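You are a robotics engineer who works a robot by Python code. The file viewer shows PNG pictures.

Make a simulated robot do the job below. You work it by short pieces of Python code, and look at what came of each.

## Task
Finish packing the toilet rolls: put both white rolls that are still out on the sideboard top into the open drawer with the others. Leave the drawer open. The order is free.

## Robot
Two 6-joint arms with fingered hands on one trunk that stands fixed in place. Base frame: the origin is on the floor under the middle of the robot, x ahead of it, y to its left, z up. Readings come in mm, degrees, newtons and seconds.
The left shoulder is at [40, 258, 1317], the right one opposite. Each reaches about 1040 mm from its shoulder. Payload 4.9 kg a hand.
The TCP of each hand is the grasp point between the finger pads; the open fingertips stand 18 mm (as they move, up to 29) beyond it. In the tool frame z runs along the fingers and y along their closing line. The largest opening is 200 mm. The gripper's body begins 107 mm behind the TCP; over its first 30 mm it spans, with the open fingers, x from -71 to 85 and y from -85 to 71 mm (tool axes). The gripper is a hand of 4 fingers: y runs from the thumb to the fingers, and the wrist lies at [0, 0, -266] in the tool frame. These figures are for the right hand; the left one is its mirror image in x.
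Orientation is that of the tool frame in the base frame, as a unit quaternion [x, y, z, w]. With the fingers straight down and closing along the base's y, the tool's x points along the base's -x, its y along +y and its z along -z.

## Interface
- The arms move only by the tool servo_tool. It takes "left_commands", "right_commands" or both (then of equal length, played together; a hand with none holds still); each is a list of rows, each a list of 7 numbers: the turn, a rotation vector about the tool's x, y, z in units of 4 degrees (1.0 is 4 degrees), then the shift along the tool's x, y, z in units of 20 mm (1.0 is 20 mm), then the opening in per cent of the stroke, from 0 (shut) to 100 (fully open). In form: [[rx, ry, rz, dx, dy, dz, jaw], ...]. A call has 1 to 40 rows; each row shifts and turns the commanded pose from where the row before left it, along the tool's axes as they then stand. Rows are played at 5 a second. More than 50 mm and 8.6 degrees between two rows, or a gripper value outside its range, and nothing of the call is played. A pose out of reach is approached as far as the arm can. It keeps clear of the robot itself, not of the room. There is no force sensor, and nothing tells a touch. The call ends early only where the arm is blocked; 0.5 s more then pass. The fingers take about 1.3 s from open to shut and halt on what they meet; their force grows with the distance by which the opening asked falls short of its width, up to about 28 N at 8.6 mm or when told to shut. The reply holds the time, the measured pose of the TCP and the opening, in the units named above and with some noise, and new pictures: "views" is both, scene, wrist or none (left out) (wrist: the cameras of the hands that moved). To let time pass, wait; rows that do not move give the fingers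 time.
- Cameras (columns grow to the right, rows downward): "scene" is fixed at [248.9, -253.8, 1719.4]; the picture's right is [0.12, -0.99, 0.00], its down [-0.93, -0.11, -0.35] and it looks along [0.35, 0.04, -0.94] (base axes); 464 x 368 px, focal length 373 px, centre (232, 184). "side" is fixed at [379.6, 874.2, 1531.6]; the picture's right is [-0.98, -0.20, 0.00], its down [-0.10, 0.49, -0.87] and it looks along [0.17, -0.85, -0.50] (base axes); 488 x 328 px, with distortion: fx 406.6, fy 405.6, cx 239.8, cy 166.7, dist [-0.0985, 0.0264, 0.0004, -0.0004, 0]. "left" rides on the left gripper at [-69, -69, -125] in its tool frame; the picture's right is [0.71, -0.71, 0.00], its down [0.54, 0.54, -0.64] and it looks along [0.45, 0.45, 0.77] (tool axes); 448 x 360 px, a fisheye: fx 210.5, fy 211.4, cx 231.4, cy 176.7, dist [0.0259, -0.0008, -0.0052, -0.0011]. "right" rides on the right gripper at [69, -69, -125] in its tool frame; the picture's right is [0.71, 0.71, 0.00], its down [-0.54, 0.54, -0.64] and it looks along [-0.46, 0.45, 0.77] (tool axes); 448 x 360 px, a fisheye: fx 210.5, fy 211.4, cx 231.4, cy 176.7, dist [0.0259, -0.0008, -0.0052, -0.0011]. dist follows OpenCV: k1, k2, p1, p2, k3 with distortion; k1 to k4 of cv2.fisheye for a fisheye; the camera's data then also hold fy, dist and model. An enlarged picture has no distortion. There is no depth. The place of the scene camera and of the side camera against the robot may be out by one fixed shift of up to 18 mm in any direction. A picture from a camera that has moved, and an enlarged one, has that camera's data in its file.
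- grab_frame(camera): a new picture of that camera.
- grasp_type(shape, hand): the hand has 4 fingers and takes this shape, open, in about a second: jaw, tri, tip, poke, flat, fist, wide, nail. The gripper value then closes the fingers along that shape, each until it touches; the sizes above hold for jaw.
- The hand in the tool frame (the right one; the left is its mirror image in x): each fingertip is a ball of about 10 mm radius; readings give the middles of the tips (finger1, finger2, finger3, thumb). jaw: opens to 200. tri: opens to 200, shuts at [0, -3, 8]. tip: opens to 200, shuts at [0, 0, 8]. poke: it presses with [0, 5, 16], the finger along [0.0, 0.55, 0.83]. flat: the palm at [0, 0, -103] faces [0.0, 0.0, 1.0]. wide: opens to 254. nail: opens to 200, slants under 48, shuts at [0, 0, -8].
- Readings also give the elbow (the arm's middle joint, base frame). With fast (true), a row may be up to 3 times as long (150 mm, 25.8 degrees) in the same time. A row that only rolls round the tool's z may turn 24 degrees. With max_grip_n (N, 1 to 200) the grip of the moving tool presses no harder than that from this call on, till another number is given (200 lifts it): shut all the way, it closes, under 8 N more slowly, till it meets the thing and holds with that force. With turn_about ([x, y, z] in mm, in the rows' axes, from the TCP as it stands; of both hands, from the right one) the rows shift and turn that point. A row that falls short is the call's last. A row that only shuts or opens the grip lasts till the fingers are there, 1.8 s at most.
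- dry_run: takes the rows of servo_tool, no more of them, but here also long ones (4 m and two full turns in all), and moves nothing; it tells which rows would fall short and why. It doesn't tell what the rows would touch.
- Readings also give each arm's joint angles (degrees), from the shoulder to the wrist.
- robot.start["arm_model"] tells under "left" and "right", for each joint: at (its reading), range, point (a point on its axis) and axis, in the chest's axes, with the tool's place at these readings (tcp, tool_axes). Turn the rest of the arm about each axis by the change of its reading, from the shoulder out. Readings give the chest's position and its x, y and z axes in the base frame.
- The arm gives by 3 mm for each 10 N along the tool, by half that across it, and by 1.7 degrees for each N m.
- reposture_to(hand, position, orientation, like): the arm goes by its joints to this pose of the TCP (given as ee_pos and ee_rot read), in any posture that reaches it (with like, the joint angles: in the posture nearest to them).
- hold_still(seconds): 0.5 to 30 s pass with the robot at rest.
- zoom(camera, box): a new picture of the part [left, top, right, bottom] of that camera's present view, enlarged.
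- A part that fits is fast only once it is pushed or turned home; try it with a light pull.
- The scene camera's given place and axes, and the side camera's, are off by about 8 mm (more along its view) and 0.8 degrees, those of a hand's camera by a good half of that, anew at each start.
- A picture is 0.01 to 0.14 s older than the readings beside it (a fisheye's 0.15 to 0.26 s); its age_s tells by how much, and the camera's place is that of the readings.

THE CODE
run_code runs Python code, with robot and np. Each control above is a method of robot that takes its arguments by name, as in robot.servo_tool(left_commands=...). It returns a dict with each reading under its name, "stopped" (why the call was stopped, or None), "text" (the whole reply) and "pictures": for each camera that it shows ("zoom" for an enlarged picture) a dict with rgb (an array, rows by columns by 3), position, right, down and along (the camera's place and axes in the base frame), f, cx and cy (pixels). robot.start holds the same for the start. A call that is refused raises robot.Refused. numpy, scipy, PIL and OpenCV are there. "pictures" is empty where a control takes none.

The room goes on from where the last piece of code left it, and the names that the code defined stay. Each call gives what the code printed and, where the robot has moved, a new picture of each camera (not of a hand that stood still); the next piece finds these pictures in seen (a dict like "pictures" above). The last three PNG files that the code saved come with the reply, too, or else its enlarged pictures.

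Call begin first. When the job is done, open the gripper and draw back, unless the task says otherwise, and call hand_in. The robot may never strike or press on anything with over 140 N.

Request:
begin()

```text
The code runs in /workdir/runs/start0.
time: 0.0
left_ee_pos: [603.3, 257.7, 892.2]
left_ee_rot: [0.0, 1.0, 0.001, 0.002]
left_grip_width: 199.9
left_shape: jaw
left_fingertips: [[-110.0, 0.5, 8.5], [-0.5, 110.2, 8.1], [109.5, 0.3, 8.0], [0.1, -110.8, 8.1]]
left_joint angles: [26.7, 0.0, 0.0, 91.6, 105.8, 163.9, -164.2]
left_elbow: [236.9, 259.9, 997.6]
right_ee_pos: [487.0, -553.3, 1020.8]
right_ee_rot: [0.239, 0.971, 0.0, 0.0]
right_grip_width: 199.7
right_shape: jaw
right_fingertips: [[109.6, 0.4, 7.5], [-0.4, 109.4, 8.0], [-109.4, 0.1, 8.1], [0.4, -110.8, 8.4]]
right_joint angles: [12.7, 66.6, 0.0, 102.0, 121.0, -136.6, 0.6]
right_elbow: [103.3, -599.5, 1179.0]
chest position: [0.4, 1.0, 1317.8]
chest axes: [[1.0, 0.0, 0.0], [0.0, 1.0, 0.0], [0.0, 0.0, 1.0]]
at 0 s; pictures: scene, right, left, side
```

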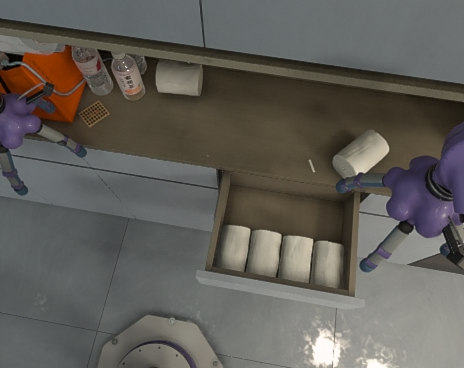

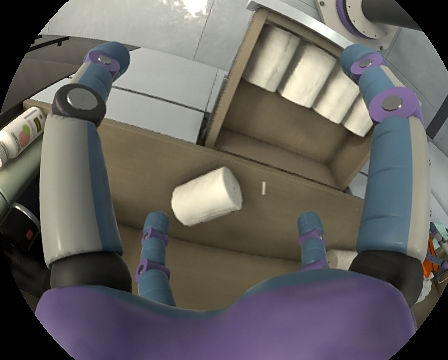

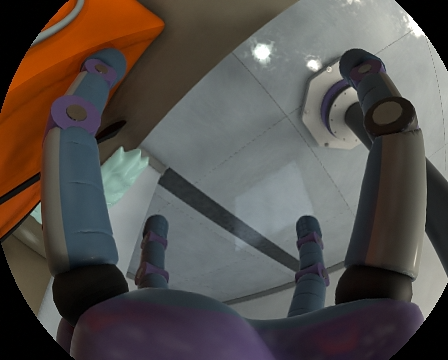

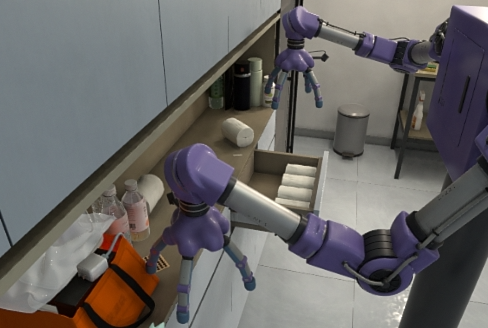

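```python
import json
from PIL import Image
print(robot.start.keys())
print(json.dumps(robot.start['arm_model'],default=str))
for k,v in robot.start['pictures'].items():
    print(k,{a:b for a,b in v.items() if a!='rgb'})
def save(p,name,s=1):
    im=Image.fromarray(p['rgb'])
    if s!=1: im=im.resize((int(im.width*s),int(im.height*s)),Image.LANCZOS)
    im.save(name)
z1=robot.zoom(camera='scene',box=[180,110,410,320])['pictures']['zoom']
z2=robot.zoom(camera='scene',box=[70,20,260,170])['pictures']['zoom']
z3=robot.zoom(camera='side',box=[90,60,340,260])['pictures']['zoom']
for z in (z1,z2,z3): print(z['rgb'].shape,{a:b for a,b in z.items() if a!='rgb'})
```

```text
dict_keys(['stopped', 'text', 'time', 'left_ee_pos', 'left_ee_rot', 'left_grip_width', 'left_shape', 'left_fingertips', 'left_joint angles', 'left_elbow', 'right_ee_pos', 'right_ee_rot', 'right_grip_width', 'right_shape', 'right_fingertips', 'right_joint angles', 'right_elbow', 'chest position', 'chest axes', 'pictures', 'arm_model'])
{"left": {"at": [26.72, 0.0, 0.0, 91.57, 105.82, 163.86, -164.18], "range": [[-66.0, 170.0], [-23.0, 147.0], [0.0, 0.0], [2.0, 144.0], [-164.0, 164.0], [-164.0, 164.0], [-172.0, 172.0]], "point": [[40.0, 181.6, 0.0], [40.0, 258.1, 0.0], [90.3, 258.1, -100.0], [237.0, 258.1, -318.6], [364.7, 258.1, -287.1], [602.9, 258.1, -158.9], [603.1, 258.1, -213.9]], "axis": [[0.0, -1.0, 0.0], [0.8932, 0.0, 0.4496], [0.0, 0.0, 0.0], [0.0, -1.0, 0.0], [-0.8806, 0.0, -0.4739], [-0.8352, 0.2361, 0.4967], [-0.0042, -0.0001, 1.0]], "slides": [false, false, false, false, false, false, false], "tcp": [604.0, 258.1, -424.6], "tool_axes": [[-1.0, 0.0001, -0.0042], [0.0001, 1.0, 0.0001], [0.0042, 0.0001, -1.0]]}, "right": {"at": [12.66, 66.55, 0.0, 102.01, 121.01, -136.61, 0.64], "range": [[-66.0, 170.0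], [-23.0, 147.0], [0.0, 0.0], [2.0, 144.0], [-164.0, 164.0], [-164.0, 164.0], [-172.0, 172.0]], "point": [[40.0, -181.7, 0.0], [40.0, -258.1, 0.0], [49.8, -360.8, -43.5], [104.5, -600.5, -137.7], [233.2, -605.6, -111.1], [486.4, -553.9, -31.2], [486.4, -553.9, -86.2]], "axis": [[0.0, -1.0, 0.0], [-0.9757, 0.0, -0.2192], [0.0, 0.0, 0.0], [-0.2011, -0.3979, 0.8951], [0.9362, 0.1909, 0.2952], [0.772, -0.393, -0.4996], [0.0006, -0.0002, -1.0]], "slides": [false, false, false, false, false, false, false], "tcp": [486.6, -554.0, -296.9], "tool_axes": [[-0.886, 0.4636, -0.0006], [0.4636, 0.886, 0.0001], [0.0006, -0.0002, -1.0]]}}
scene {'position': array([ 248.9, -253.8, 1719.4]), 'right': array([ 0.1199, -0.9928,  0.    ]), 'down': array([-0.9302, -0.1123, -0.3495]), 'along': array([ 0.347 ,  0.0419, -0.9369]), 'f': 372.8, 'cx': 232.0, 'cy': 184.0, 'age_s': 0.024}
right {'position': array([ 393.4, -584. , 1145.4]), 'right': array([-0.2982,  0.9545, -0.0022]), 'down': array([0.7314, 0.23  , 0.642 ]), 'along': array([ 0.6134,  0.1899, -0.7667]), 'f': 210.5, 'cx': 231.4, 'cy': 176.7, 'fy': 211.4, 'dist': array([ 0.0259, -0.0008, -0.0052, -0.0011]), 'model': 'fisheye', 'age_s': 0.209}
left {'position': array([ 671.2,  189.2, 1016.5]), 'right': array([-0.707 , -0.7072, -0.0046]), 'down': array([-0.5454,  0.5411,  0.6402]), 'along': array([-0.4501,  0.4552, -0.7682]), 'f': 210.5, 'cx': 231.4, 'cy': 176.7, 'fy': 211.4, 'dist': array([ 0.0259, -0.0008, -0.0052, -0.0011]), 'model': 'fisheye', 'age_s': 0.228}
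side {'position': array([ 379.6,  874.2, 1531.6]), 'right': array([-0.98  , -0.1991,  0.    ]), 'down': array([-0.0988,  0.4861, -0.8683]), 'along': array([ 0.1729, -0.8509, -0.496 ]), 'f': 406.6, 'cx': 239.8, 'cy': 166.7, 'fy': 405.6, 'dist': array([-0.0985,  0.0264,  0.0004, -0.0004,  0.    ]), 'model': 'radial', 'age_s': 0.054}
(368, 464, 3) {'position': array([ 248.9, -253.8, 1719.4]), 'right': array([ 0.1199, -0.9928,  0.    ]), 'down': array([-0.9302, -0.1123, -0.3495]), 'along': array([ 0.347 ,  0.0419, -0.9369]), 'f': 653.2, 'cx': 121.6, 'cy': 129.7, 'age_s': 0.024}
(368, 464, 3) {'position': array([ 248.9, -253.8, 1719.4]), 'right': array([ 0.1199, -0.9928,  0.    ]), 'down': array([-0.9302, -0.1123, -0.3495]), 'along': array([ 0.347 ,  0.0419, -0.9369]), 'f': 910.3, 'cx': 395.6, 'cy': 401.3, 'age_s': 0.024}
(327, 488, 3) {'position': array([ 379.6,  874.2, 1531.6]), 'right': array([-0.98  , -0.1991,  0.    ]), 'down': array([-0.0988,  0.4861, -0.8683]), 'along': array([ 0.1729, -0.8509, -0.496 ]), 'f': 651.4, 'cx': 284.9, 'cy': 174.8, 'age_s': 0.054}
at 0 s; pictures: 002_zoom.png, 003_zoom.png, 004_zoom.png
```

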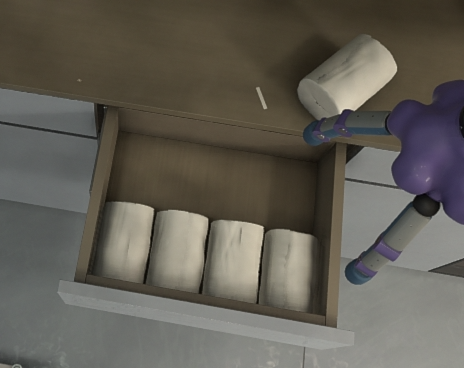

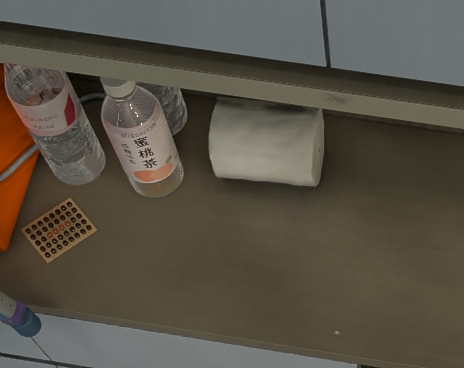

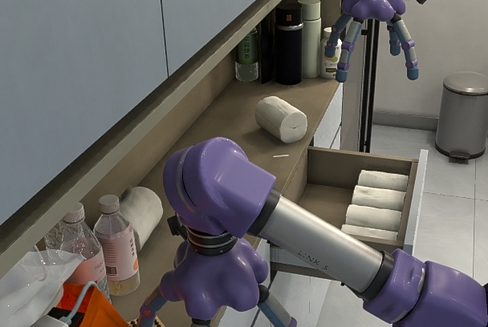

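```python
import cv2
from scipy.spatial.transform import Rotation as R
np.set_printoptions(precision=1,suppress=True)
def ray(p,u,v):
    fx=p['f'];fy=p.get('fy',fx)
    m=p.get('model')
    if m=='fisheye':
        K=np.array([[fx,0,p['cx']],[0,fy,p['cy']],[0,0,1.]])
        xd=(u-p['cx'])/fx; yd=(v-p['cy'])/fy
        td=np.hypot(xd,yd); k=p['dist']; t=td
        for i in range(30):
            t=td/(1+k[0]*t**2+k[1]*t**4+k[2]*t**6+k[3]*t**8)
        s=np.sin(t)/max(td,1e-9)
        d=np.array([xd*s,yd*s,np.cos(t)])
    elif m=='radial':
        K=np.array([[fx,0,p['cx']],[0,fy,p['cy']],[0,0,1.]])
        x,y=cv2.undistortPoints(np.array([[[u,v]]],float),K,np.array(p['dist'],float))[0,0]
        d=np.array([x,y,1])
    else:
        d=np.array([(u-p['cx'])/fx,(v-p['cy'])/fy,1])
    w=d[0]*np.array(p['right'])+d[1]*np.array(p['down'])+d[2]*np.array(p['along'])
    return np.array(p['position'],float),w/np.linalg.norm(w)
def proj(p,P):
    P=np.atleast_2d(P)-p['position']
    c=np.stack([P@p['right'],P@p['down'],P@p['along']],1)
    fx=p['f'];fy=p.get('fy',fx);m=p.get('model')
    if m=='fisheye':
        r=np.hypot(c[:,0],c[:,1]);t=np.arctan2(r,c[:,2]);k=p['dist']
        td=t*(1+k[0]*t**2+k[1]*t**4+k[2]*t**6+k[3]*t**8)
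        x=c[:,0]/r*td;y=c[:,1]/r*td
    else:
        x=c[:,0]/c[:,2];y=c[:,1]/c[:,2]
        if m=='radial':
            k=p['dist'];r2=x*x+y*y;g=1+k[0]*r2+k[1]*r2*r2
            x,y=x*g,y*g
    return np.stack([x*fx+p['cx'],y*fy+p['cy']],1)
def onz(p,u,v,z):
    o,d=ray(p,u,v);return o+d*(z-o[2])/d[2]
def tri(*obs):
    A=np.zeros((3,3));b=np.zeros(3);rs=[]
    for p,u,v in obs:
        o,d=ray(p,u,v);M=np.eye(3)-np.outer(d,d);A+=M;b+=M@o;rs.append((o,M))
    X=np.linalg.solve(A,b)
    return X,[round(float(np.linalg.norm(M@(X-o))),1) for o,M in rs]
S0=robot.start['pictures']
za=robot.zoom(camera='side',box=[200,100,340,240])['pictures']['zoom']
zb=robot.zoom(camera='right',box=[150,0,390,240])['pictures']['zoom']
zc=robot.zoom(camera='side',box=[60,120,220,280])['pictures']['zoom']
save(za,'a.png',2);save(zb,'b.png',2);save(zc,'c.png',2)
```

```text
at 0 s; pictures: a.png, b.png, c.png
```

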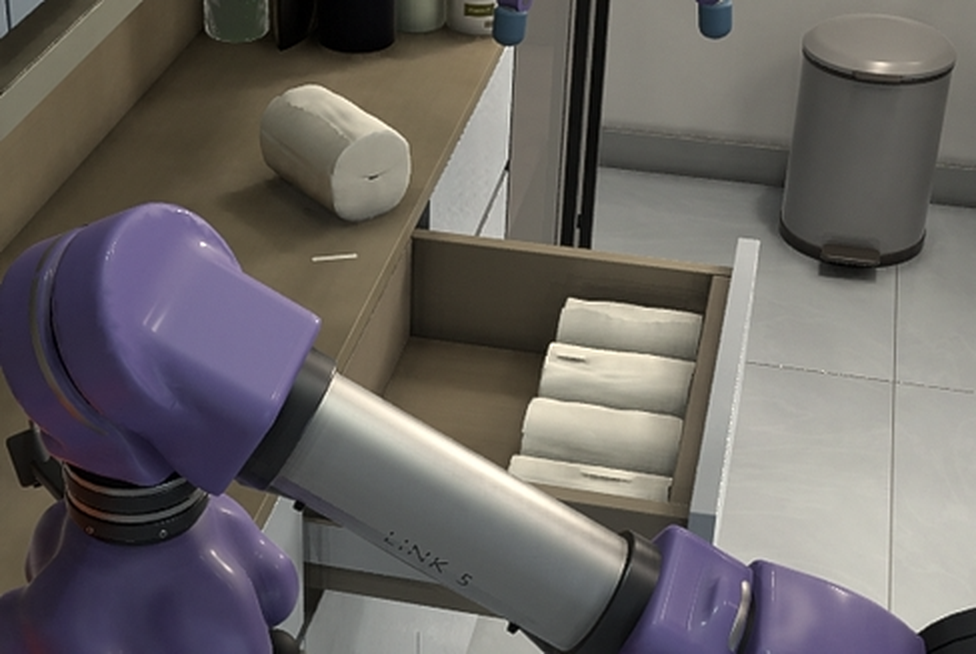

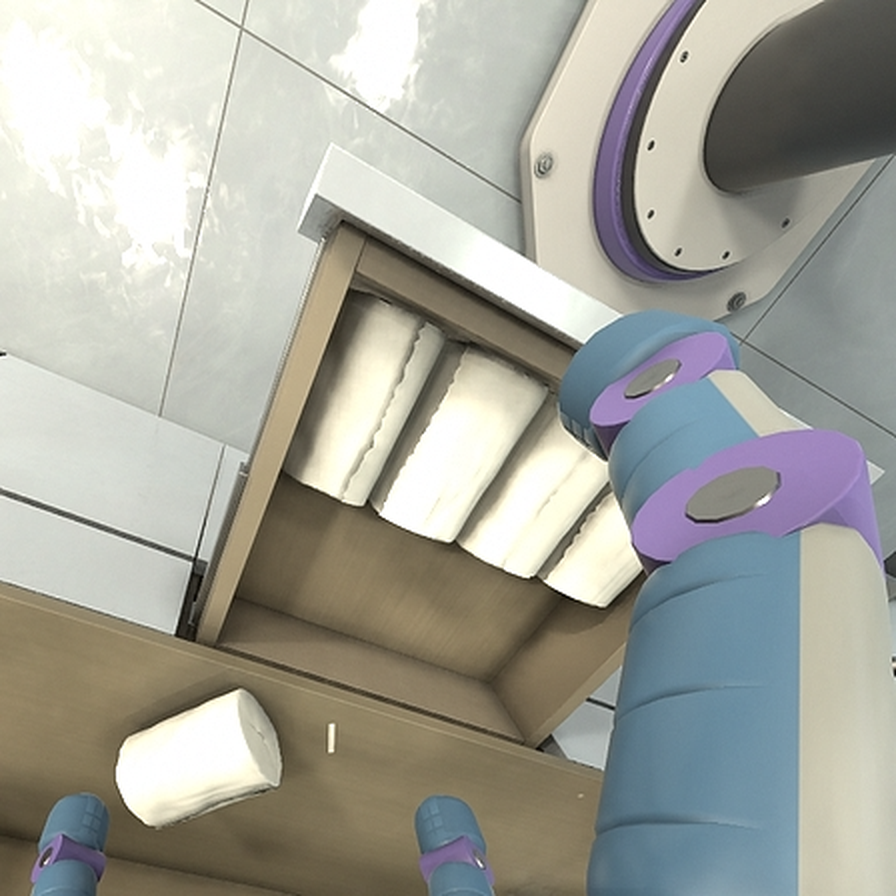

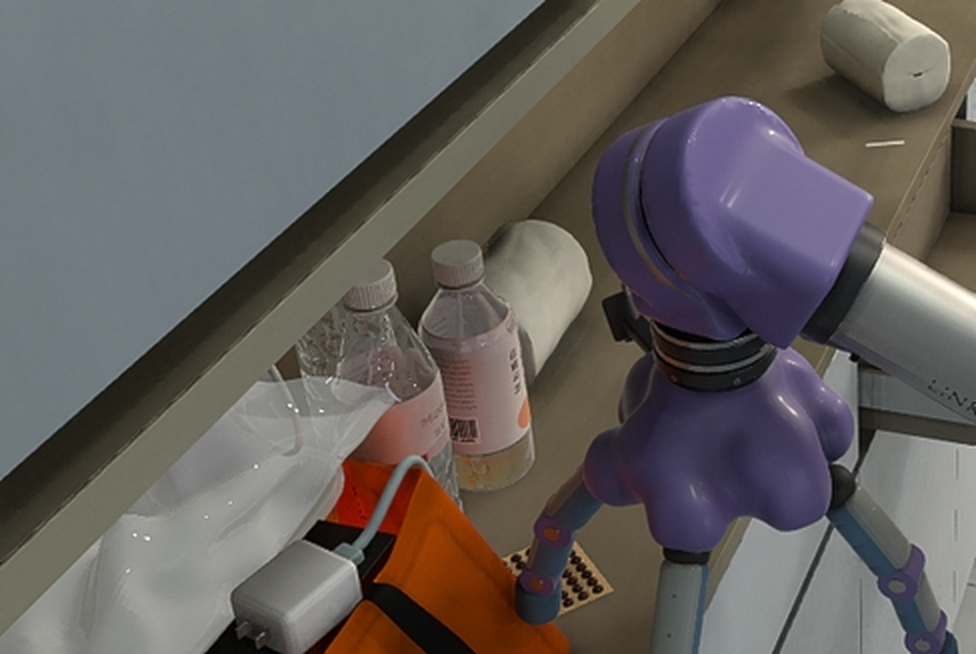

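```python
def H(p,u,v,s=2): return (p,(u+.5)/s-.5,(v+.5)/s-.5)
print('stick far',tri((z1,257,87),H(za,312,260),H(zb,331,752)))
print('stick near',tri((z1,266,109),H(za,356,256),H(zb,333,724)))
print('roll A end centre',tri(H(za,372,177),H(zb,259,738),(z1,316,100)))
print('drawer right wall inner, at cabinet',tri((z1,336,145),H(za,413,237),H(zb,217,645)))
print('drawer right wall inner, front',tri((z1,326,315),H(za,712,277),H(zb,366,234)))
print('drawer floor back right',tri(H(za,411,336),H(zb,232,597)))
print('drawer floor back left',tri((z1,120,131),H(zb,491,683)))
print('drawer left wall inner at cabinet',tri((z1,119,108),H(zb,525,744)))
print('front panel right top outer',tri((z1,354,333),H(za,758,240),H(zb,332,143)))
zd=robot.zoom(camera='scene',box=[185,155,285,295])['pictures']['zoom']
ze=robot.zoom(camera='scene',box=[290,115,410,315])['pictures']['zoom']
zf=robot.zoom(camera='scene',box=[115,35,225,115])['pictures']['zoom']
save(zd,'a.png',2);save(ze,'b.png',2);save(zf,'c.png',2)
```

```text
stick far (array([ 674.3, -415.9,  822.3]), [8.3, 4.4, 7.7])
stick near (array([ 640.6, -429.4,  822.7]), [7.0, 3.7, 6.9])
roll A end centre (array([ 643. , -495.5,  861.5]), [6.0, 9.0, 10.3])
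drawer right wall inner, at cabinet (array([ 612.8, -544.9,  785. ]), [7.8, 2.9, 8.5])
drawer right wall inner, front (array([ 353.3, -532.5,  779.7]), [7.8, 2.2, 8.8])
drawer floor back right (array([ 613.2, -541.4,  691. ]), [4.3, 4.3])
drawer floor back left (array([ 639.6, -205.2,  669.2]), [4.3, 4.3])
drawer left wall inner at cabinet (array([ 641.7, -204.6,  772.5]), [6.3, 6.3])
front panel right top outer (array([ 327.8, -563.5,  802.2]), [10.7, 7.4, 5.7])
at 0 s; pictures: a.png, b.png, c.png
```

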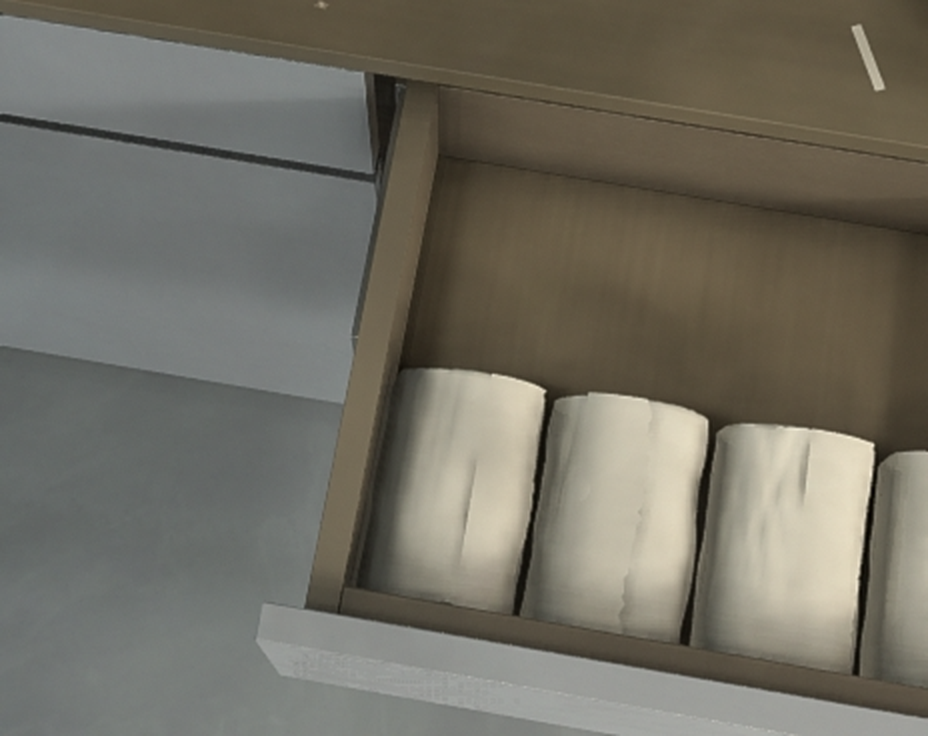

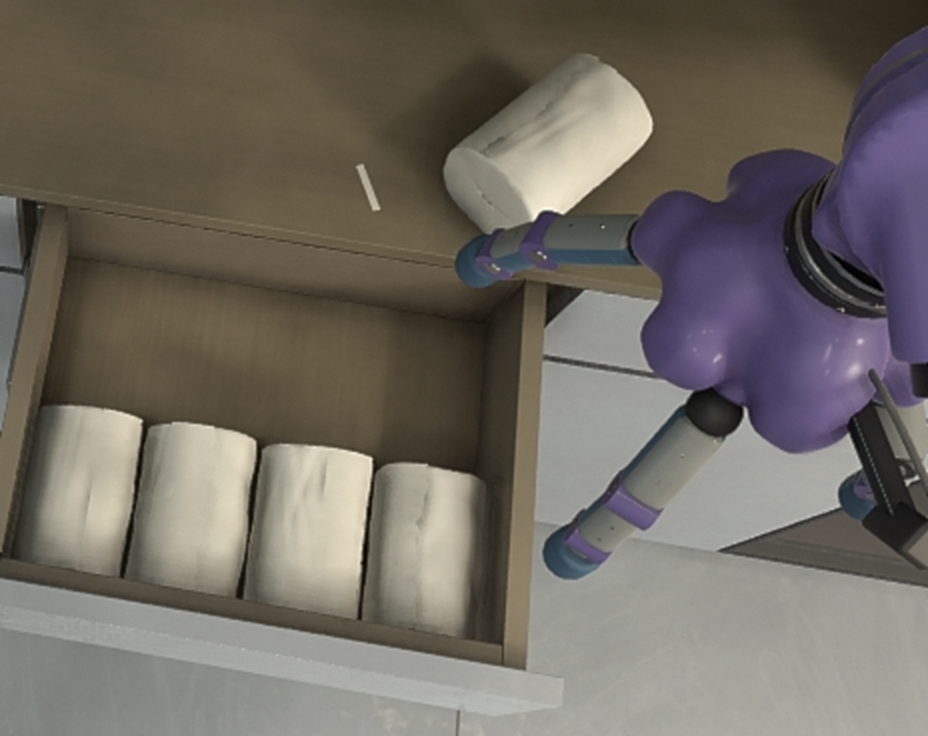

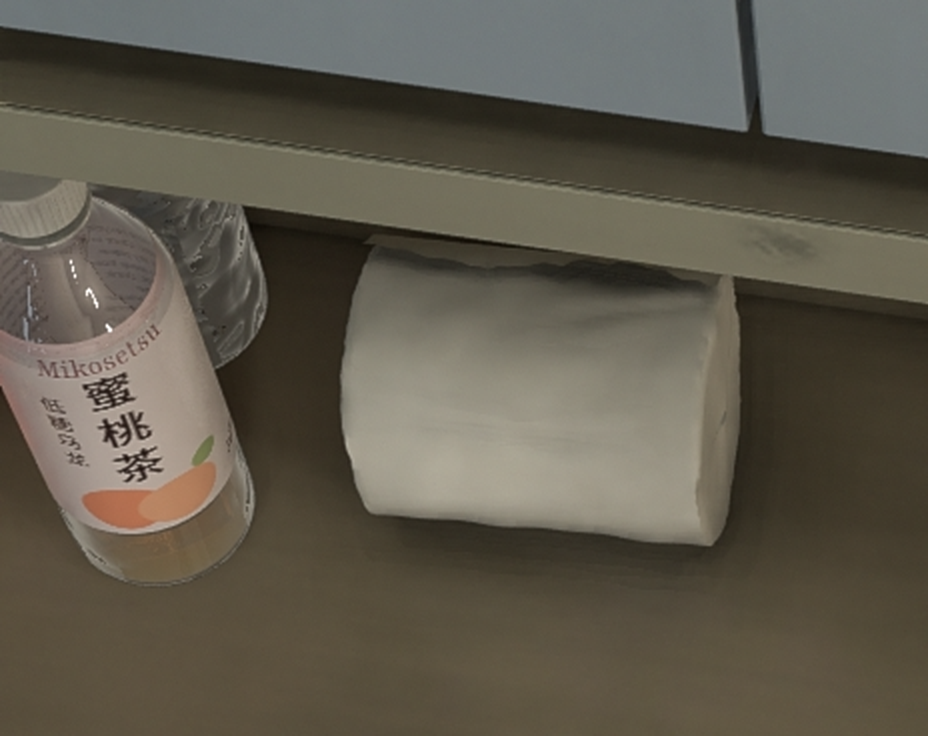

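```python
def plane(p,a,b):
    o,d1=ray(p,*a);_,d2=ray(p,*b);n=np.cross(d1,d2);n/=np.linalg.norm(n);return n,n@o
def line(pl1,pl2,ys=(-600,-300,0,300)):
    out=[]
    for y in ys:
        A=np.array([pl1[0],pl2[0],[0,1,0]]);out.append(np.linalg.solve(A,[pl1[1],pl2[1],y]))
    return np.array(out)
sc=robot.grab_frame(camera='scene')['pictures']['scene']
sd=robot.grab_frame(camera='side')['pictures']['side']
save(sc,'a.png',2.5);save(sd,'b.png',2.5)
zg=robot.zoom(camera='side',box=[180,0,340,140])['pictures']['zoom']
save(zg,'c.png',2)
```

```text
at 0 s; pictures: a.png, b.png, c.png
```

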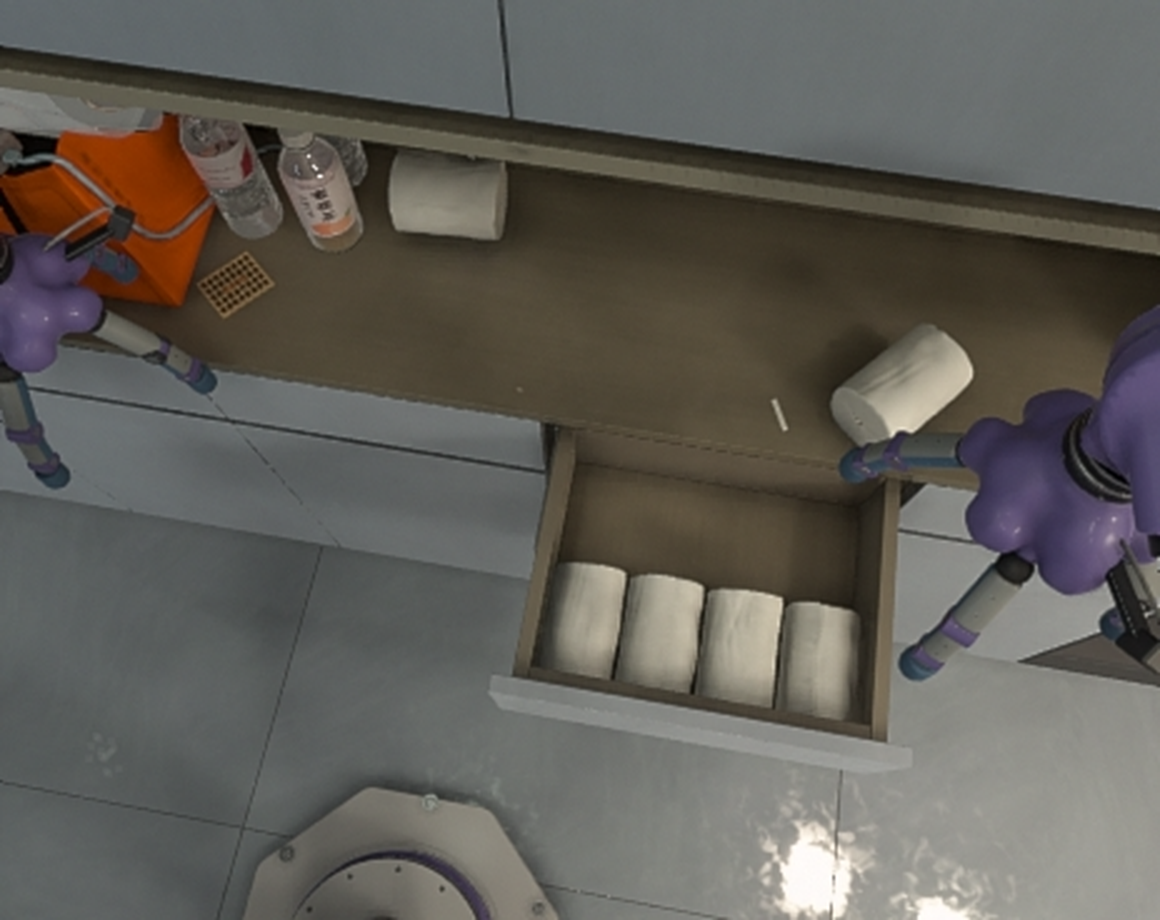

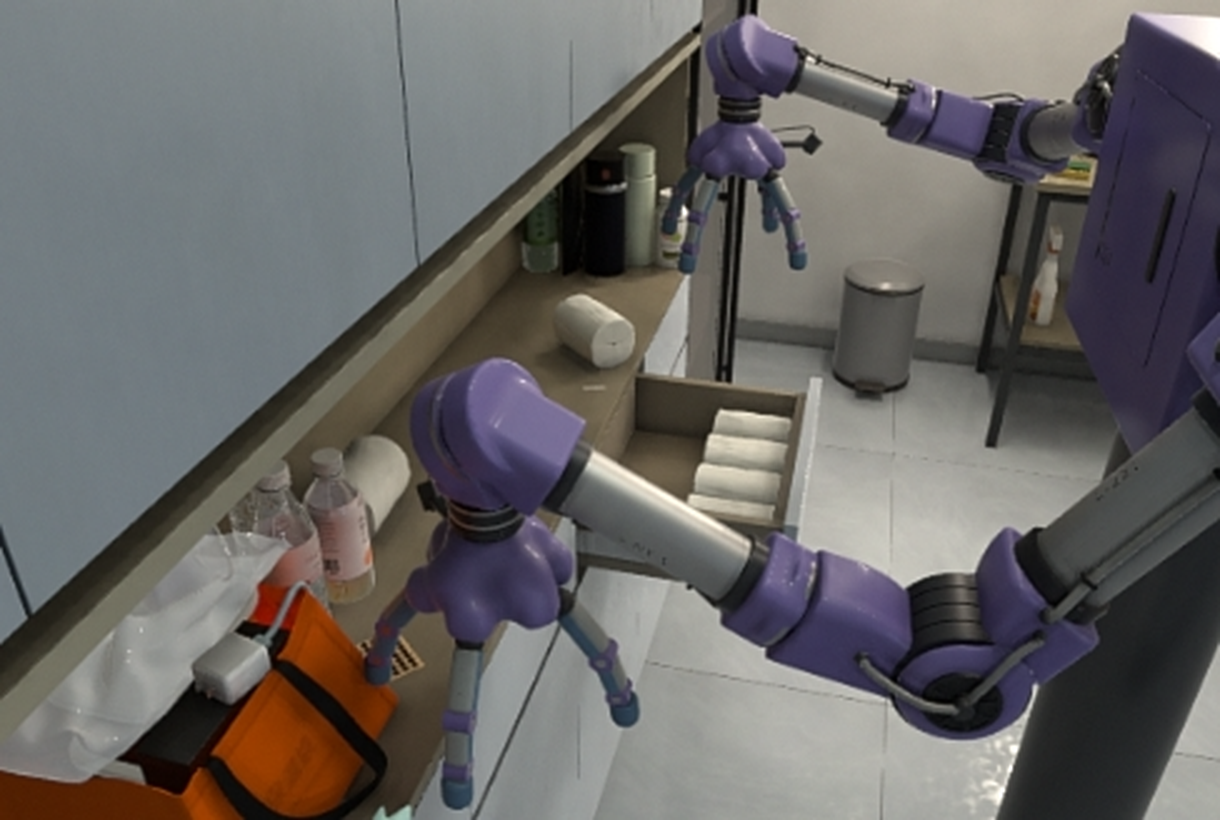

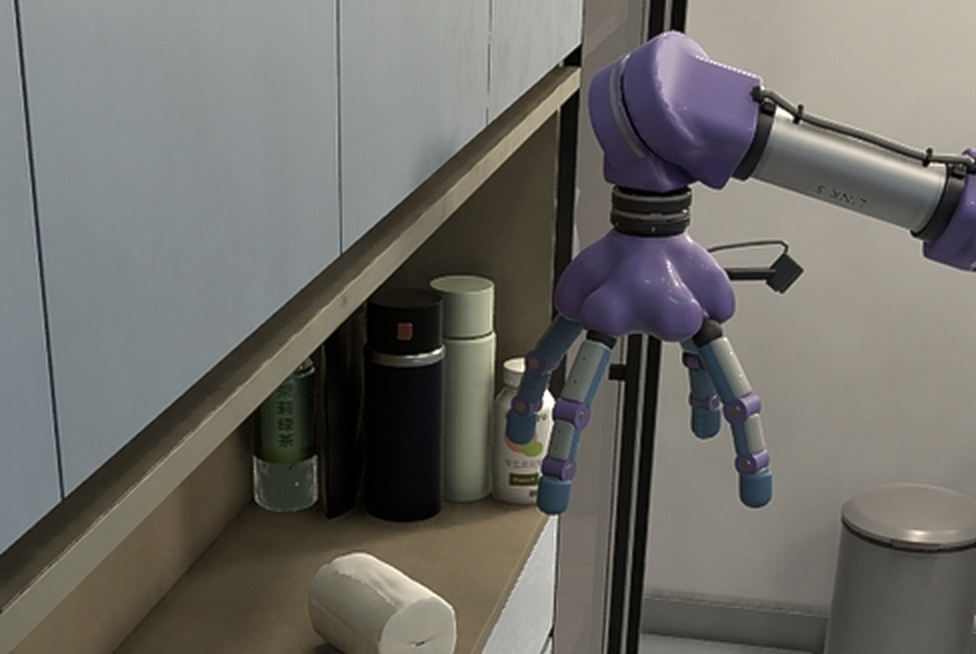

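```python
def U(u,v,s=2.5): return ((u+.5)/s-.5,(v+.5)/s-.5)
print('shelf lower edge\n',line(plane(sc,U(0,87),U(1160,254)),plane(sd,U(0,742),U(700,42))))
print('shelf upper edge\n',line(plane(sc,U(0,69),U(1160,233)),plane(sd,U(0,697),U(700,33))))
print('door lower edge\n',line(plane(sc,U(0,46),U(1160,209)),plane(sd,U(30,616),U(700,23))))
print('door gap', tri((sc,*U(512,118)),(sd,*U(418,266))))
print('counter front\n',line(plane(sc,U(215,364),U(975,484)),plane(sd,U(415,790),U(688,272))))
print('back wall foot', onz(sd,*U(521,267),820), onz(sd,*U(420,380),820), onz(zf,*U(250,225,2),820), onz(zf,*U(900,318,2),820))
for u,v in [(372,514),(714,545),(369,242),(735,275),(724,417),(343,385)]:
    print('rollB',(u,v),onz(zf,*U(u,v,2),860))
for u,v in [(448,155),(587,55),(652,130),(540,222),(487,195)]:
    print('rollA',(u,v),onz(ze,*U(u,v,2),860))
print('bottle cap',tri((z2,119,82),H(zc,457,253)))
print('bottle foot',onz(zf,*U(165,585,2),820),onz(zf,*U(255,510,2),820), onz(zf,*U(268,310,2),820))
```

```text
shelf lower edge
 [[ 621.2 -600.  1208.5]
 [ 637.1 -300.  1208. ]
 [ 653.1    0.  1207.6]
 [ 669.   300.  1207.1]]
shelf upper edge
 [[ 630.  -600.  1217.7]
 [ 643.3 -300.  1220.1]
 [ 656.5    0.  1222.4]
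 [ 669.8  300.  1224.7]]
door lower edge
 [[ 635.5 -600.  1233.2]
 [ 648.4 -300.  1236.2]
 [ 661.3    0.  1239.2]
 [ 674.2  300.  1242.2]]
door gap (array([ 781.9, -133.1, 1108. ]), [14.2, 14.2])
counter front
 [[ 803.8 -600.   344.2]
 [ 731.4 -300.   554. ]
 [ 659.     0.   763.7]
 [ 586.5  300.   973.4]]
back wall foot [ 892.3 -887.   820. ] [ 918.  -404.7  820. ] [944.6  89.7 820. ] [ 933.  -140.8  820. ]
rollB (372, 514) [806.9  12.7 860. ]
rollB (714, 545) [808.6 -98.1 860. ]
rollB (369, 242) [911.6  33.7 860. ]
rollB (735, 275) [913.1 -89.3 860. ]
rollB (724, 417) [857.2 -94.  860. ]
rollB (343, 385) [854.6  31.4 860. ]
rollA (448, 155) [ 670.4 -461.3  860. ]
rollA (587, 55) [ 760.1 -556.9  860. ]
rollA (652, 130) [ 706.4 -601.   860. ]
rollA (540, 222) [ 628.1 -524.2  860. ]
rollA (487, 195) [ 643.6 -488.4  860. ]
bottle cap (array([817.2,  87.2, 995.5]), [1.7, 1.7])
bottle foot [797.3  88.3 820. ] [829.8  64.5 820. ] [910.1  76.3 820. ]
at 0 s; pictures: none, as the robot has not moved
```

```python
ST={'r':robot.start}
JAW={'right':100,'left':100}
def upd(r):
    ST['r']=r
    if r.get('stopped'): print('STOPPED',r['stopped'])
    return r
def pose(h='right'):
    r=ST['r'];return np.array(r[h+'_ee_pos'],float),R.from_quat(r[h+'_ee_rot'])
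def rows_to(p0,R0,p1,R1,jaw,step=25,ang=5):
    rv=(R0.inv()*R1).as_rotvec();d=np.array(p1,float)-p0
    n=max(1,int(np.ceil(max(np.linalg.norm(d)/step,np.degrees(np.linalg.norm(rv))/ang))))
    rows=[];Rc=R0
    for i in range(n):
        rows.append([*map(float,np.degrees(rv)/n/4),*map(float,Rc.inv().apply(d/n)/20),float(jaw)])
        Rc=Rc*R.from_rotvec(rv/n)
    return rows
def path_rows(wps,h='right',step=25,ang=5,jaw=None,start=None):
    p,Rr=start or pose(h);rows=[]
    jaw=JAW[h] if jaw is None else jaw
    for p1,R1 in wps:
        R1=Rr if R1 is None else R1
        rows+=rows_to(p,Rr,p1,R1,jaw,step,ang);p,Rr=np.array(p1,float),R1
    return rows
def status(h='right'):
    r=ST['r'];p,Rr=pose(h)
    print(h,'t',r['time'],'pos',p,'z',np.round(Rr.as_matrix()[:,2],3).tolist(),'y',np.round(Rr.as_matrix()[:,1],3).tolist(),'w',r[h+'_grip_width'],'\n  q',r[h+'_joint angles'],'elbow',r[h+'_elbow'],'\n  tips',r[h+'_fingertips'])
def go(wps,h='right',step=25,ang=5,views='none',**kw):
    rows=path_rows(wps,h,step,ang)
    for i in range(0,len(rows),40):
        r=upd(robot.servo_tool(**{h+'_commands':rows[i:i+40]},views=views,**kw))
        if r['stopped']: break
    status(h);return r
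def grip(j,h='right',n=1,**kw):
    JAW[h]=j
    r=upd(robot.servo_tool(**{h+'_commands':[[0,0,0,0,0,0,j]]*n},**kw));print('w',r[h+'_grip_width'],r[h+'_fingertips']);return r
def Z(cam,box): return robot.zoom(camera=cam,box=box)['pictures']['zoom']
def mosaic(ps,name,cols=2,s=1):
    ims=[Image.fromarray(p['rgb']) for p in ps];w=max(i.width for i in ims);hh=max(i.height for i in ims)
    M=Image.new('RGB',(w*cols,hh*((len(ims)+cols-1)//cols)))
    for k,i in enumerate(ims): M.paste(i,((k%cols)*w,(k//cols)*hh))
    if s!=1: M=M.resize((int(M.width*s),int(M.height*s)),Image.LANCZOS)
    M.save(name)
ps=[]
bx=[250,35,350,125]
grip(63);ps.append(Z('side',bx))
grip(42);ps.append(Z('side',bx))
upd(robot.grasp_type(shape='tri',hand='right'));grip(42);ps.append(Z('side',bx))
upd(robot.grasp_type(shape='tip',hand='right'));grip(42);ps.append(Z('side',bx))
upd(robot.grasp_type(shape='jaw',hand='right'));JAW['right']=100
status()
mosaic(ps,'a.png',2,1.3)
```

```text
w 124.8 [[71.8, -0.2, 8.9], [-0.2, 72.1, 9.6], [-72.4, -0.3, 9.2], [0.1, -72.8, 8.8]]
w 84.1 [[50.8, 0.0, 7.8], [-0.2, 51.2, 7.3], [-50.4, -0.2, 7.6], [0.1, -52.4, 8.0]]
w 83.3 [[51.8, -0.1, 8.2], [0.4, 49.9, 8.2], [-51.3, -0.3, 8.2], [-1.1, -52.0, 8.6]]
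w 83.9 [[146.1, 0.7, -14.1], [-0.5, 50.7, 7.7], [-145.4, -0.2, -14.1], [0.5, -51.1, 7.0]]
right t 12.1 pos [ 487.  -553.4 1020.7] z [0.0, 0.0, -1.0] y [0.464, 0.886, 0.0] w 189.2 
  q [12.7, 66.6, 0.0, 102.0, 121.0, -136.6, 0.6] elbow [103.3, -599.5, 1179.0] 
  tips [[110.6, 0.7, 8.4], [0.0, 109.2, 8.7], [-111.5, 0.6, 8.3], [0.8, -107.9, 8.9]]
at 12 s; pictures: scene, right, side, a.png
```

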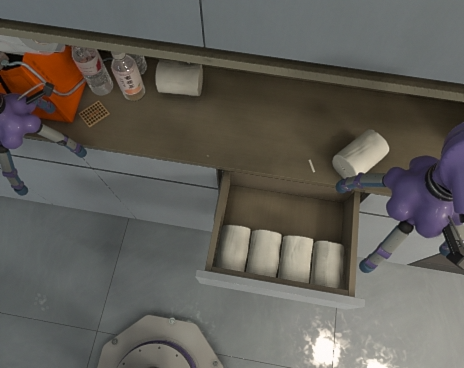

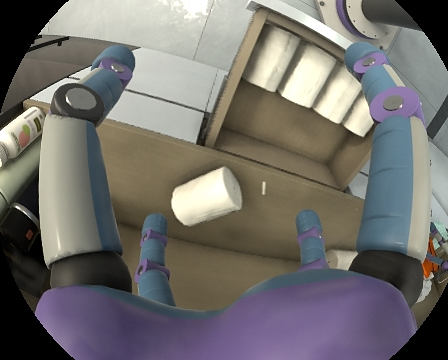

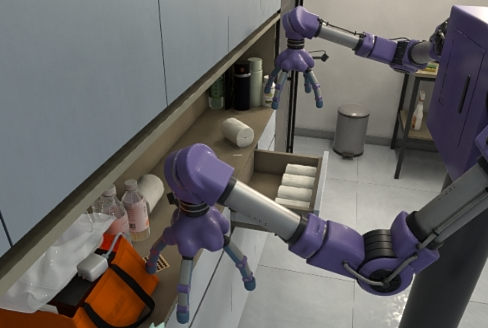

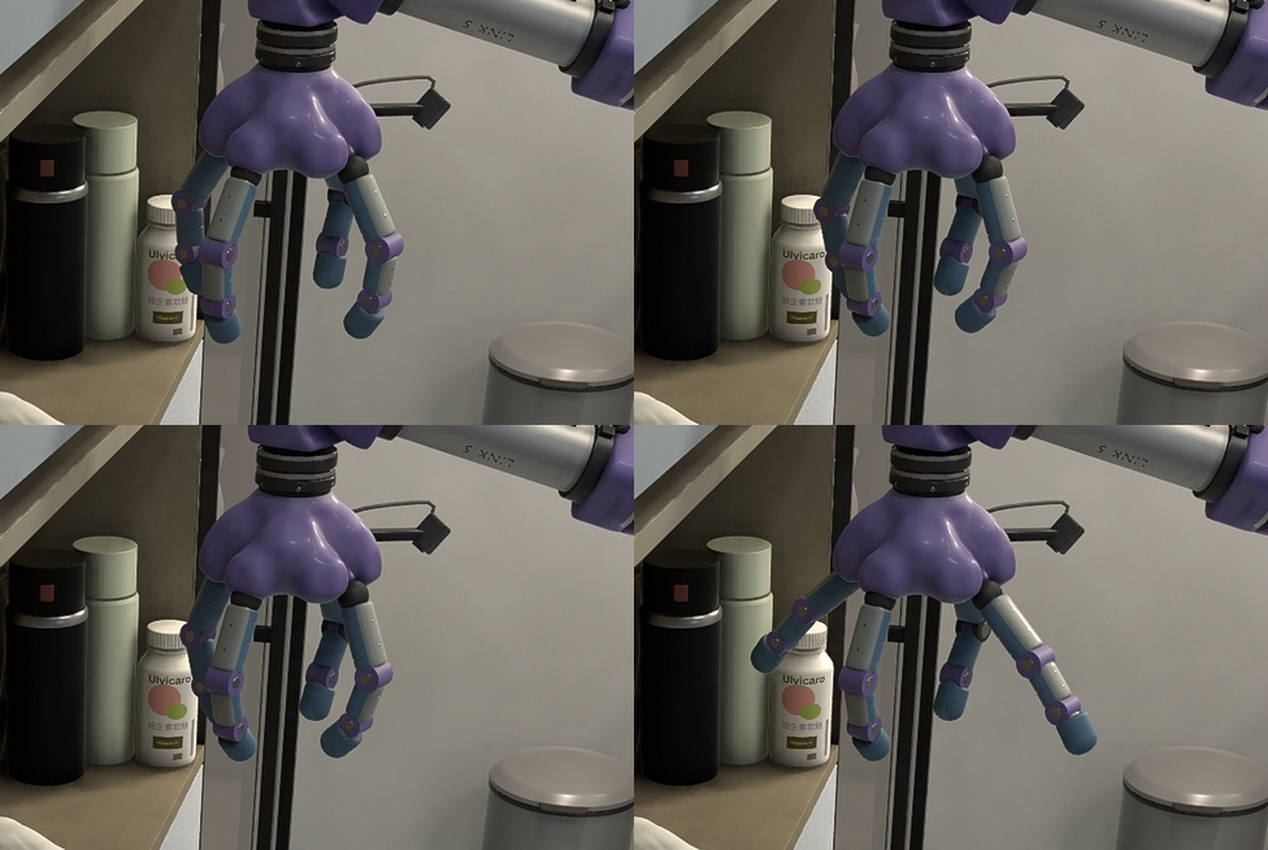

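```python
RD=R.from_quat([0,1,0,0])
def ori(yaw,tilt=0,az=-2.7):
    # yaw about base z of the fingers-down pose; tilt: fingers point toward azimuth az
    ax=np.array([np.sin(np.radians(az)),-np.cos(np.radians(az)),0])
    return R.from_rotvec(ax*np.radians(tilt))*R.from_euler('z',yaw,degrees=True)*RD
print(ori(-47.7,30).as_matrix().round(2).tolist())
V={}
def look(name,boxes=()):
    upd(robot.hold_still(seconds=0.5))
    V[name]=robot.grab_frame(camera='right')['pictures']['right']
    V[name+'_pose']=pose()
    for i,b in enumerate(boxes): V[name+str(i)]=Z('right',b)
wps=[([470,-450,960],ori(-47.7)),([470,-300,960],ori(-47.7)),([520,-100,1000],ori(-47.7,20))]
d=robot.dry_run(right_commands=path_rows(wps,step=40));print(d['text'])
go(wps[:1]);look('a',[[110,0,350,220]])
save(V['a0'],'a.png',2)
```

```text
[[-0.58, 0.65, 0.5], [0.74, 0.68, -0.02], [-0.35, 0.35, -0.87]]
right hand would fall short: row 7, 8, 9, 10, 11, 12, 13, 14, 15 (row 7: joint 5 at its end (1 is at the shoulder); short by 36.0 mm and 0.0 degrees; no clear posture reaches the last pose from here)
right fingertips at the last pose, as now bent (base frame): [[452.0, -19.0, 965.0], [598.0, -27.0, 1018.0], [592.0, -183.0, 1019.0], [446.0, -175.0, 965.0]]
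right t 13.7 pos [ 468.8 -450.9  959.1] z [0.005, -0.002, -1.0] y [0.742, 0.67, 0.002] w 199.7 
  q [8.3, 51.6, 0.0, 113.4, 115.3, -146.1, 35.9] elbow [107.8, -548.5, 1091.8] 
  tips [[109.5, 0.4, 7.8], [0.8, 110.5, 7.9], [-110.2, 0.0, 7.8], [0.4, -110.3, 8.4]]
at 15 s; pictures: scene, right, side, a.png
```

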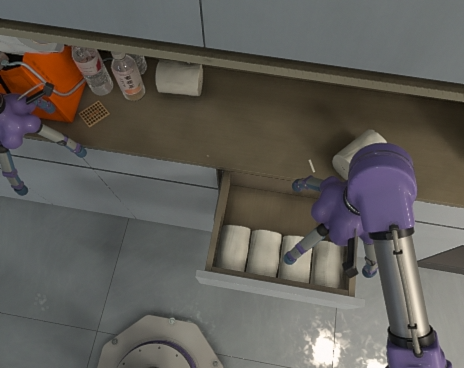

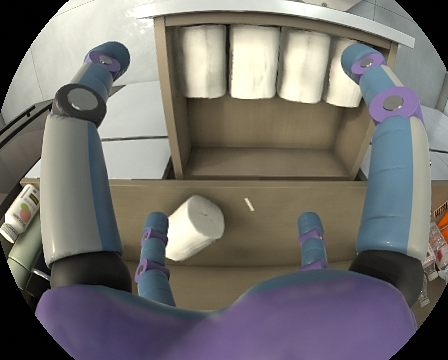

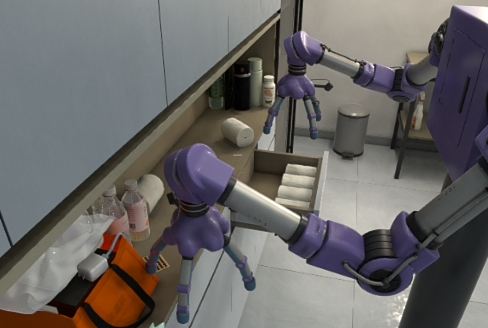

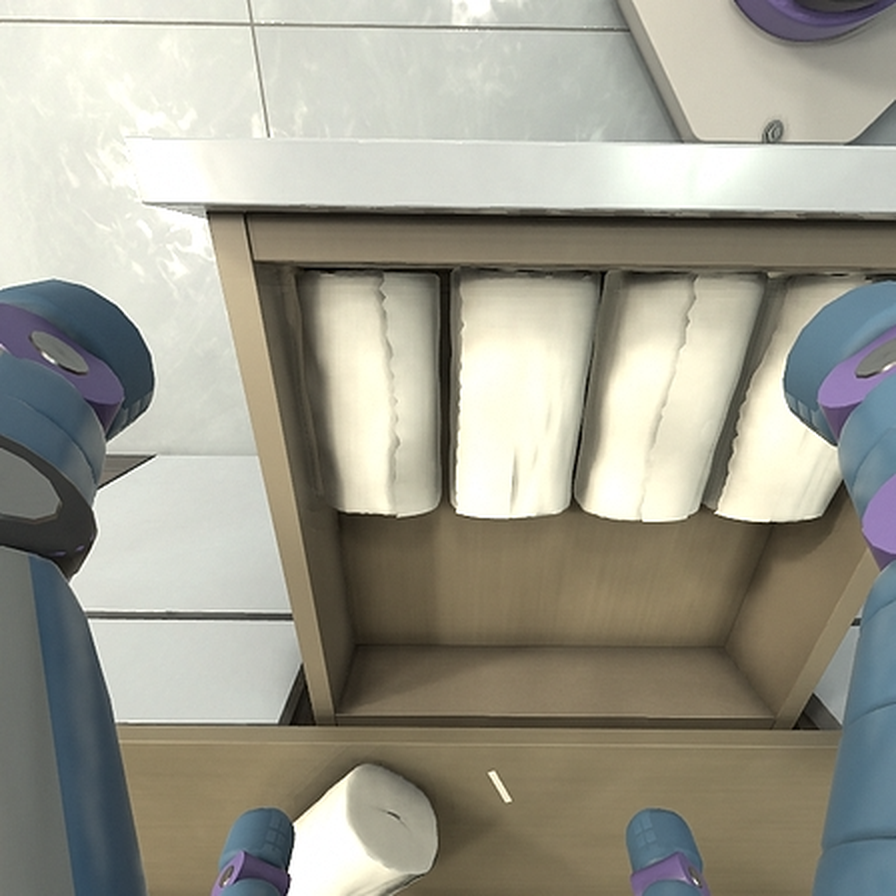

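```python
from scipy.optimize import least_squares
CH=np.array([0,0,1317.3])
def fk(q,h='right',pts=False):
    m=robot.start['arm_model'][h];Rt=np.eye(3);t=np.zeros(3);P=[]
    for i in range(7):
        p=np.array(m['point'][i]);P.append(Rt@p+t+CH)
        a=np.array(m['axis'][i])
        if np.linalg.norm(a)<.5: continue
        Ri=cv2.Rodrigues(a/np.linalg.norm(a)*np.radians(q[i]-m['at'][i]))[0]
        t=t+Rt@(p-Ri@p);Rt=Rt@Ri
    pos=Rt@np.array(m['tcp'])+t+CH;Rm=Rt@np.array(m['tool_axes']).T
    return (pos,Rm,np.array(P)) if pts else (pos,Rm)
IDX=[0,1,3,4,5,6]
def ik(p,Rr,q0,h='right'):
    rg=np.array(robot.start['arm_model'][h]['range'])[IDX];Rm=Rr.as_matrix()
    def f(x):
        q=np.zeros(7);q[IDX]=x;a,b=fk(q,h)
        return np.r_[a-p,200*(b-Rm).ravel()]
    x0=np.clip(np.array(q0,float)[IDX],rg[:,0]+.01,rg[:,1]-.01)
    s=least_squares(f,x0,bounds=(rg[:,0],rg[:,1]),max_nfev=60)
    q=np.zeros(7);q[IDX]=s.x;return q,float(np.linalg.norm(s.fun))
def allik(p,Rr,h='right',n=25):
    rg=np.array(robot.start['arm_model'][h]['range']);out=[];rs=np.random.RandomState(0)
    for i in range(n):
        q,e=ik(np.array(p,float),Rr,rs.uniform(rg[:,0],rg[:,1]),h)
        if e<1.5 and not any(np.abs(q-o).max()<3 for o in out): out.append(q)
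    return out
print(fk(ST['r']['right_joint angles']),pose()[0])
for nm,p,Rr in [('drawerR',[545,-460,735],ori(-47.7,10)),('drawerL',[550,-290,735],ori(-47.7,10)),('drawerL0',[550,-290,735],ori(-47.7,0)),('B',[858,-32,868],ori(-47.7,30)),('A',[688,-537,868],ori(2,0)),('A t',[688,-537,868],ori(2,15,47))]:
    print(nm)
    for q in allik(p,Rr):
        P=fk(q,pts=True)[2];print('   ',q,'elbow',P[3],'wrist',P[5])
```

```text
(array([ 470.5, -450.7,  960.6]), array([[-0.7,  0.7,  0. ],
       [ 0.7,  0.7,  0. ],
       [-0. ,  0. , -1. ]])) [ 469.  -451.   959.5]
drawerR
    [   4.8   29.1    0.    89.4   60.2 -101.6  -11. ] elbow [ 100.1 -439.9  995.3] wrist [ 498.9 -457.8  996.7]
drawerL
    [  5.4   4.7   0.   96.  147.9 111.5 101.8] elbow [ 107.4 -288.5  950. ] wrist [ 503.9 -287.7  996.7]
    [   5.4    4.7    0.    96.    40.5 -111.5   -5.6] elbow [ 107.4 -288.7  950. ] wrist [ 503.9 -287.8  996.7]
drawerL0
    [ 12.5   4.3   0.   87.8 140.4 125.   93.7] elbow [ 152.7 -286.3  961.1] wrist [ 550.  -289.9 1000.7]
    [  12.5    4.3    0.    87.8   48.2 -125.     1.4] elbow [ 152.8 -286.4  961.1] wrist [ 550.  -289.9 1000.7]
B
    [ 53.6 -18.8   0.   34.3 138.8  71.9 135.9] elbow [ 343.8 -137.6 1134.1] wrist [ 725.2  -25.6 1098.1]
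    [ 53.6 -18.8   0.   34.3  -1.4 -71.9  -4.2] elbow [ 343.8 -137.7 1134.1] wrist [ 725.3  -25.7 1098.1]
A
    [ 46.6  25.    0.   49.  155.4 121.4  30. ] elbow [ 308.3 -416.  1108.9] wrist [ 687.9 -537.  1133.7]
    [  46.6   25.     0.    49.    58.8 -121.4  -66.6] elbow [ 308.3 -416.1 1108.9] wrist [ 687.9 -537.  1133.7]
A t
    [  39.2   31.9    0.    55.9   74.9 -112.7  -71.2] elbow [ 265.7 -455.3 1092.5] wrist [ 641.  -587.3 1124.6]
at 15 s; pictures: none, as the robot has not moved
```

```python
def check(wps,h='right',n=6):
    p,Rr=pose(h);q=np.array(ST['r'][h+'_joint angles'])
    for p1,R1 in wps:
        R1=Rr if R1 is None else R1;p1=np.array(p1,float);rv=(Rr.inv()*R1).as_rotvec();em=0;wz=[]
        for s in np.linspace(0,1,n+1)[1:]:
            q,e=ik(p+(p1-p)*s,Rr*R.from_rotvec(rv*s),q,h);em=max(em,e)
        P=fk(q,h,pts=True)[2];print(p1,'err',round(em,1),'q',q,'elbow',P[3],'wrist',P[5]);p,Rr=p1,R1
wps=[([520,-300,930],ori(-47.7,12)),([600,-80,960],ori(-47.7,25))]
check(wps)
print(robot.dry_run(right_commands=path_rows(wps,step=40))['text'])
go(wps[:1]);look('b',[[100,0,340,220]])
save(V['b0'],'a.png',2)
go(wps[1:]);look('c',[[130,100,330,290]])
save(V['c0'],'b.png',2)
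```

```text
[ 520. -300.  930.] err 0.8 q [  10.4   11.     0.   119.5   83.6 -161.3   35.2] elbow [ 138.  -329.4  962.8] wrist [ 464.8 -297.3 1189.9]
[600. -80. 960.] err 58.9 q [  18.4  -23.     0.   107.3   29.7 -129.9   -1.2] elbow [ 179.3 -112.3 1001.5] wrist [ 523.7 -146.3 1200.5]
right hand would fall short: row 7, 8, 9, 10, 11 (row 7: the arm would meet the robot's body; short by 5.0 mm and 0.0 degrees; no clear posture reaches the last pose from here)
right fingertips at the last pose, as now bent (base frame): [[538.0, 1.0, 919.0], [679.0, -6.0, 984.0], [672.0, -161.0, 985.0], [531.0, -155.0, 919.0]]
right t 17.0 pos [ 520.  -301.9  928.3] z [0.201, -0.013, -0.979] y [0.725, 0.674, 0.14] w 199.7 
  q [10.5, 11.1, 0.0, 119.1, 83.3, -161.2, 34.9] elbow [140.3, -327.7, 963.8] 
  tips [[109.5, 0.4, 7.8], [0.8, 110.5, 7.9], [-110.2, 0.0, 7.8], [0.4, -110.3, 8.4]]
right t 18.8 pos [ 545.  -229.7  937.8] z [0.277, -0.015, -0.961] y [0.713, 0.673, 0.196] w 199.7 
  q [11.8, -8.9, 0.0, 118.6, 51.8, -150.6, 15.0] elbow [147.5, -199.8, 963.3] 
  tips [[109.5, 0.4, 7.8], [0.8, 110.5, 7.9], [-110.2, 0.0, 7.8], [0.4, -110.3, 8.4]]
at 19 s; pictures: scene, right, side, a.png, b.png
```

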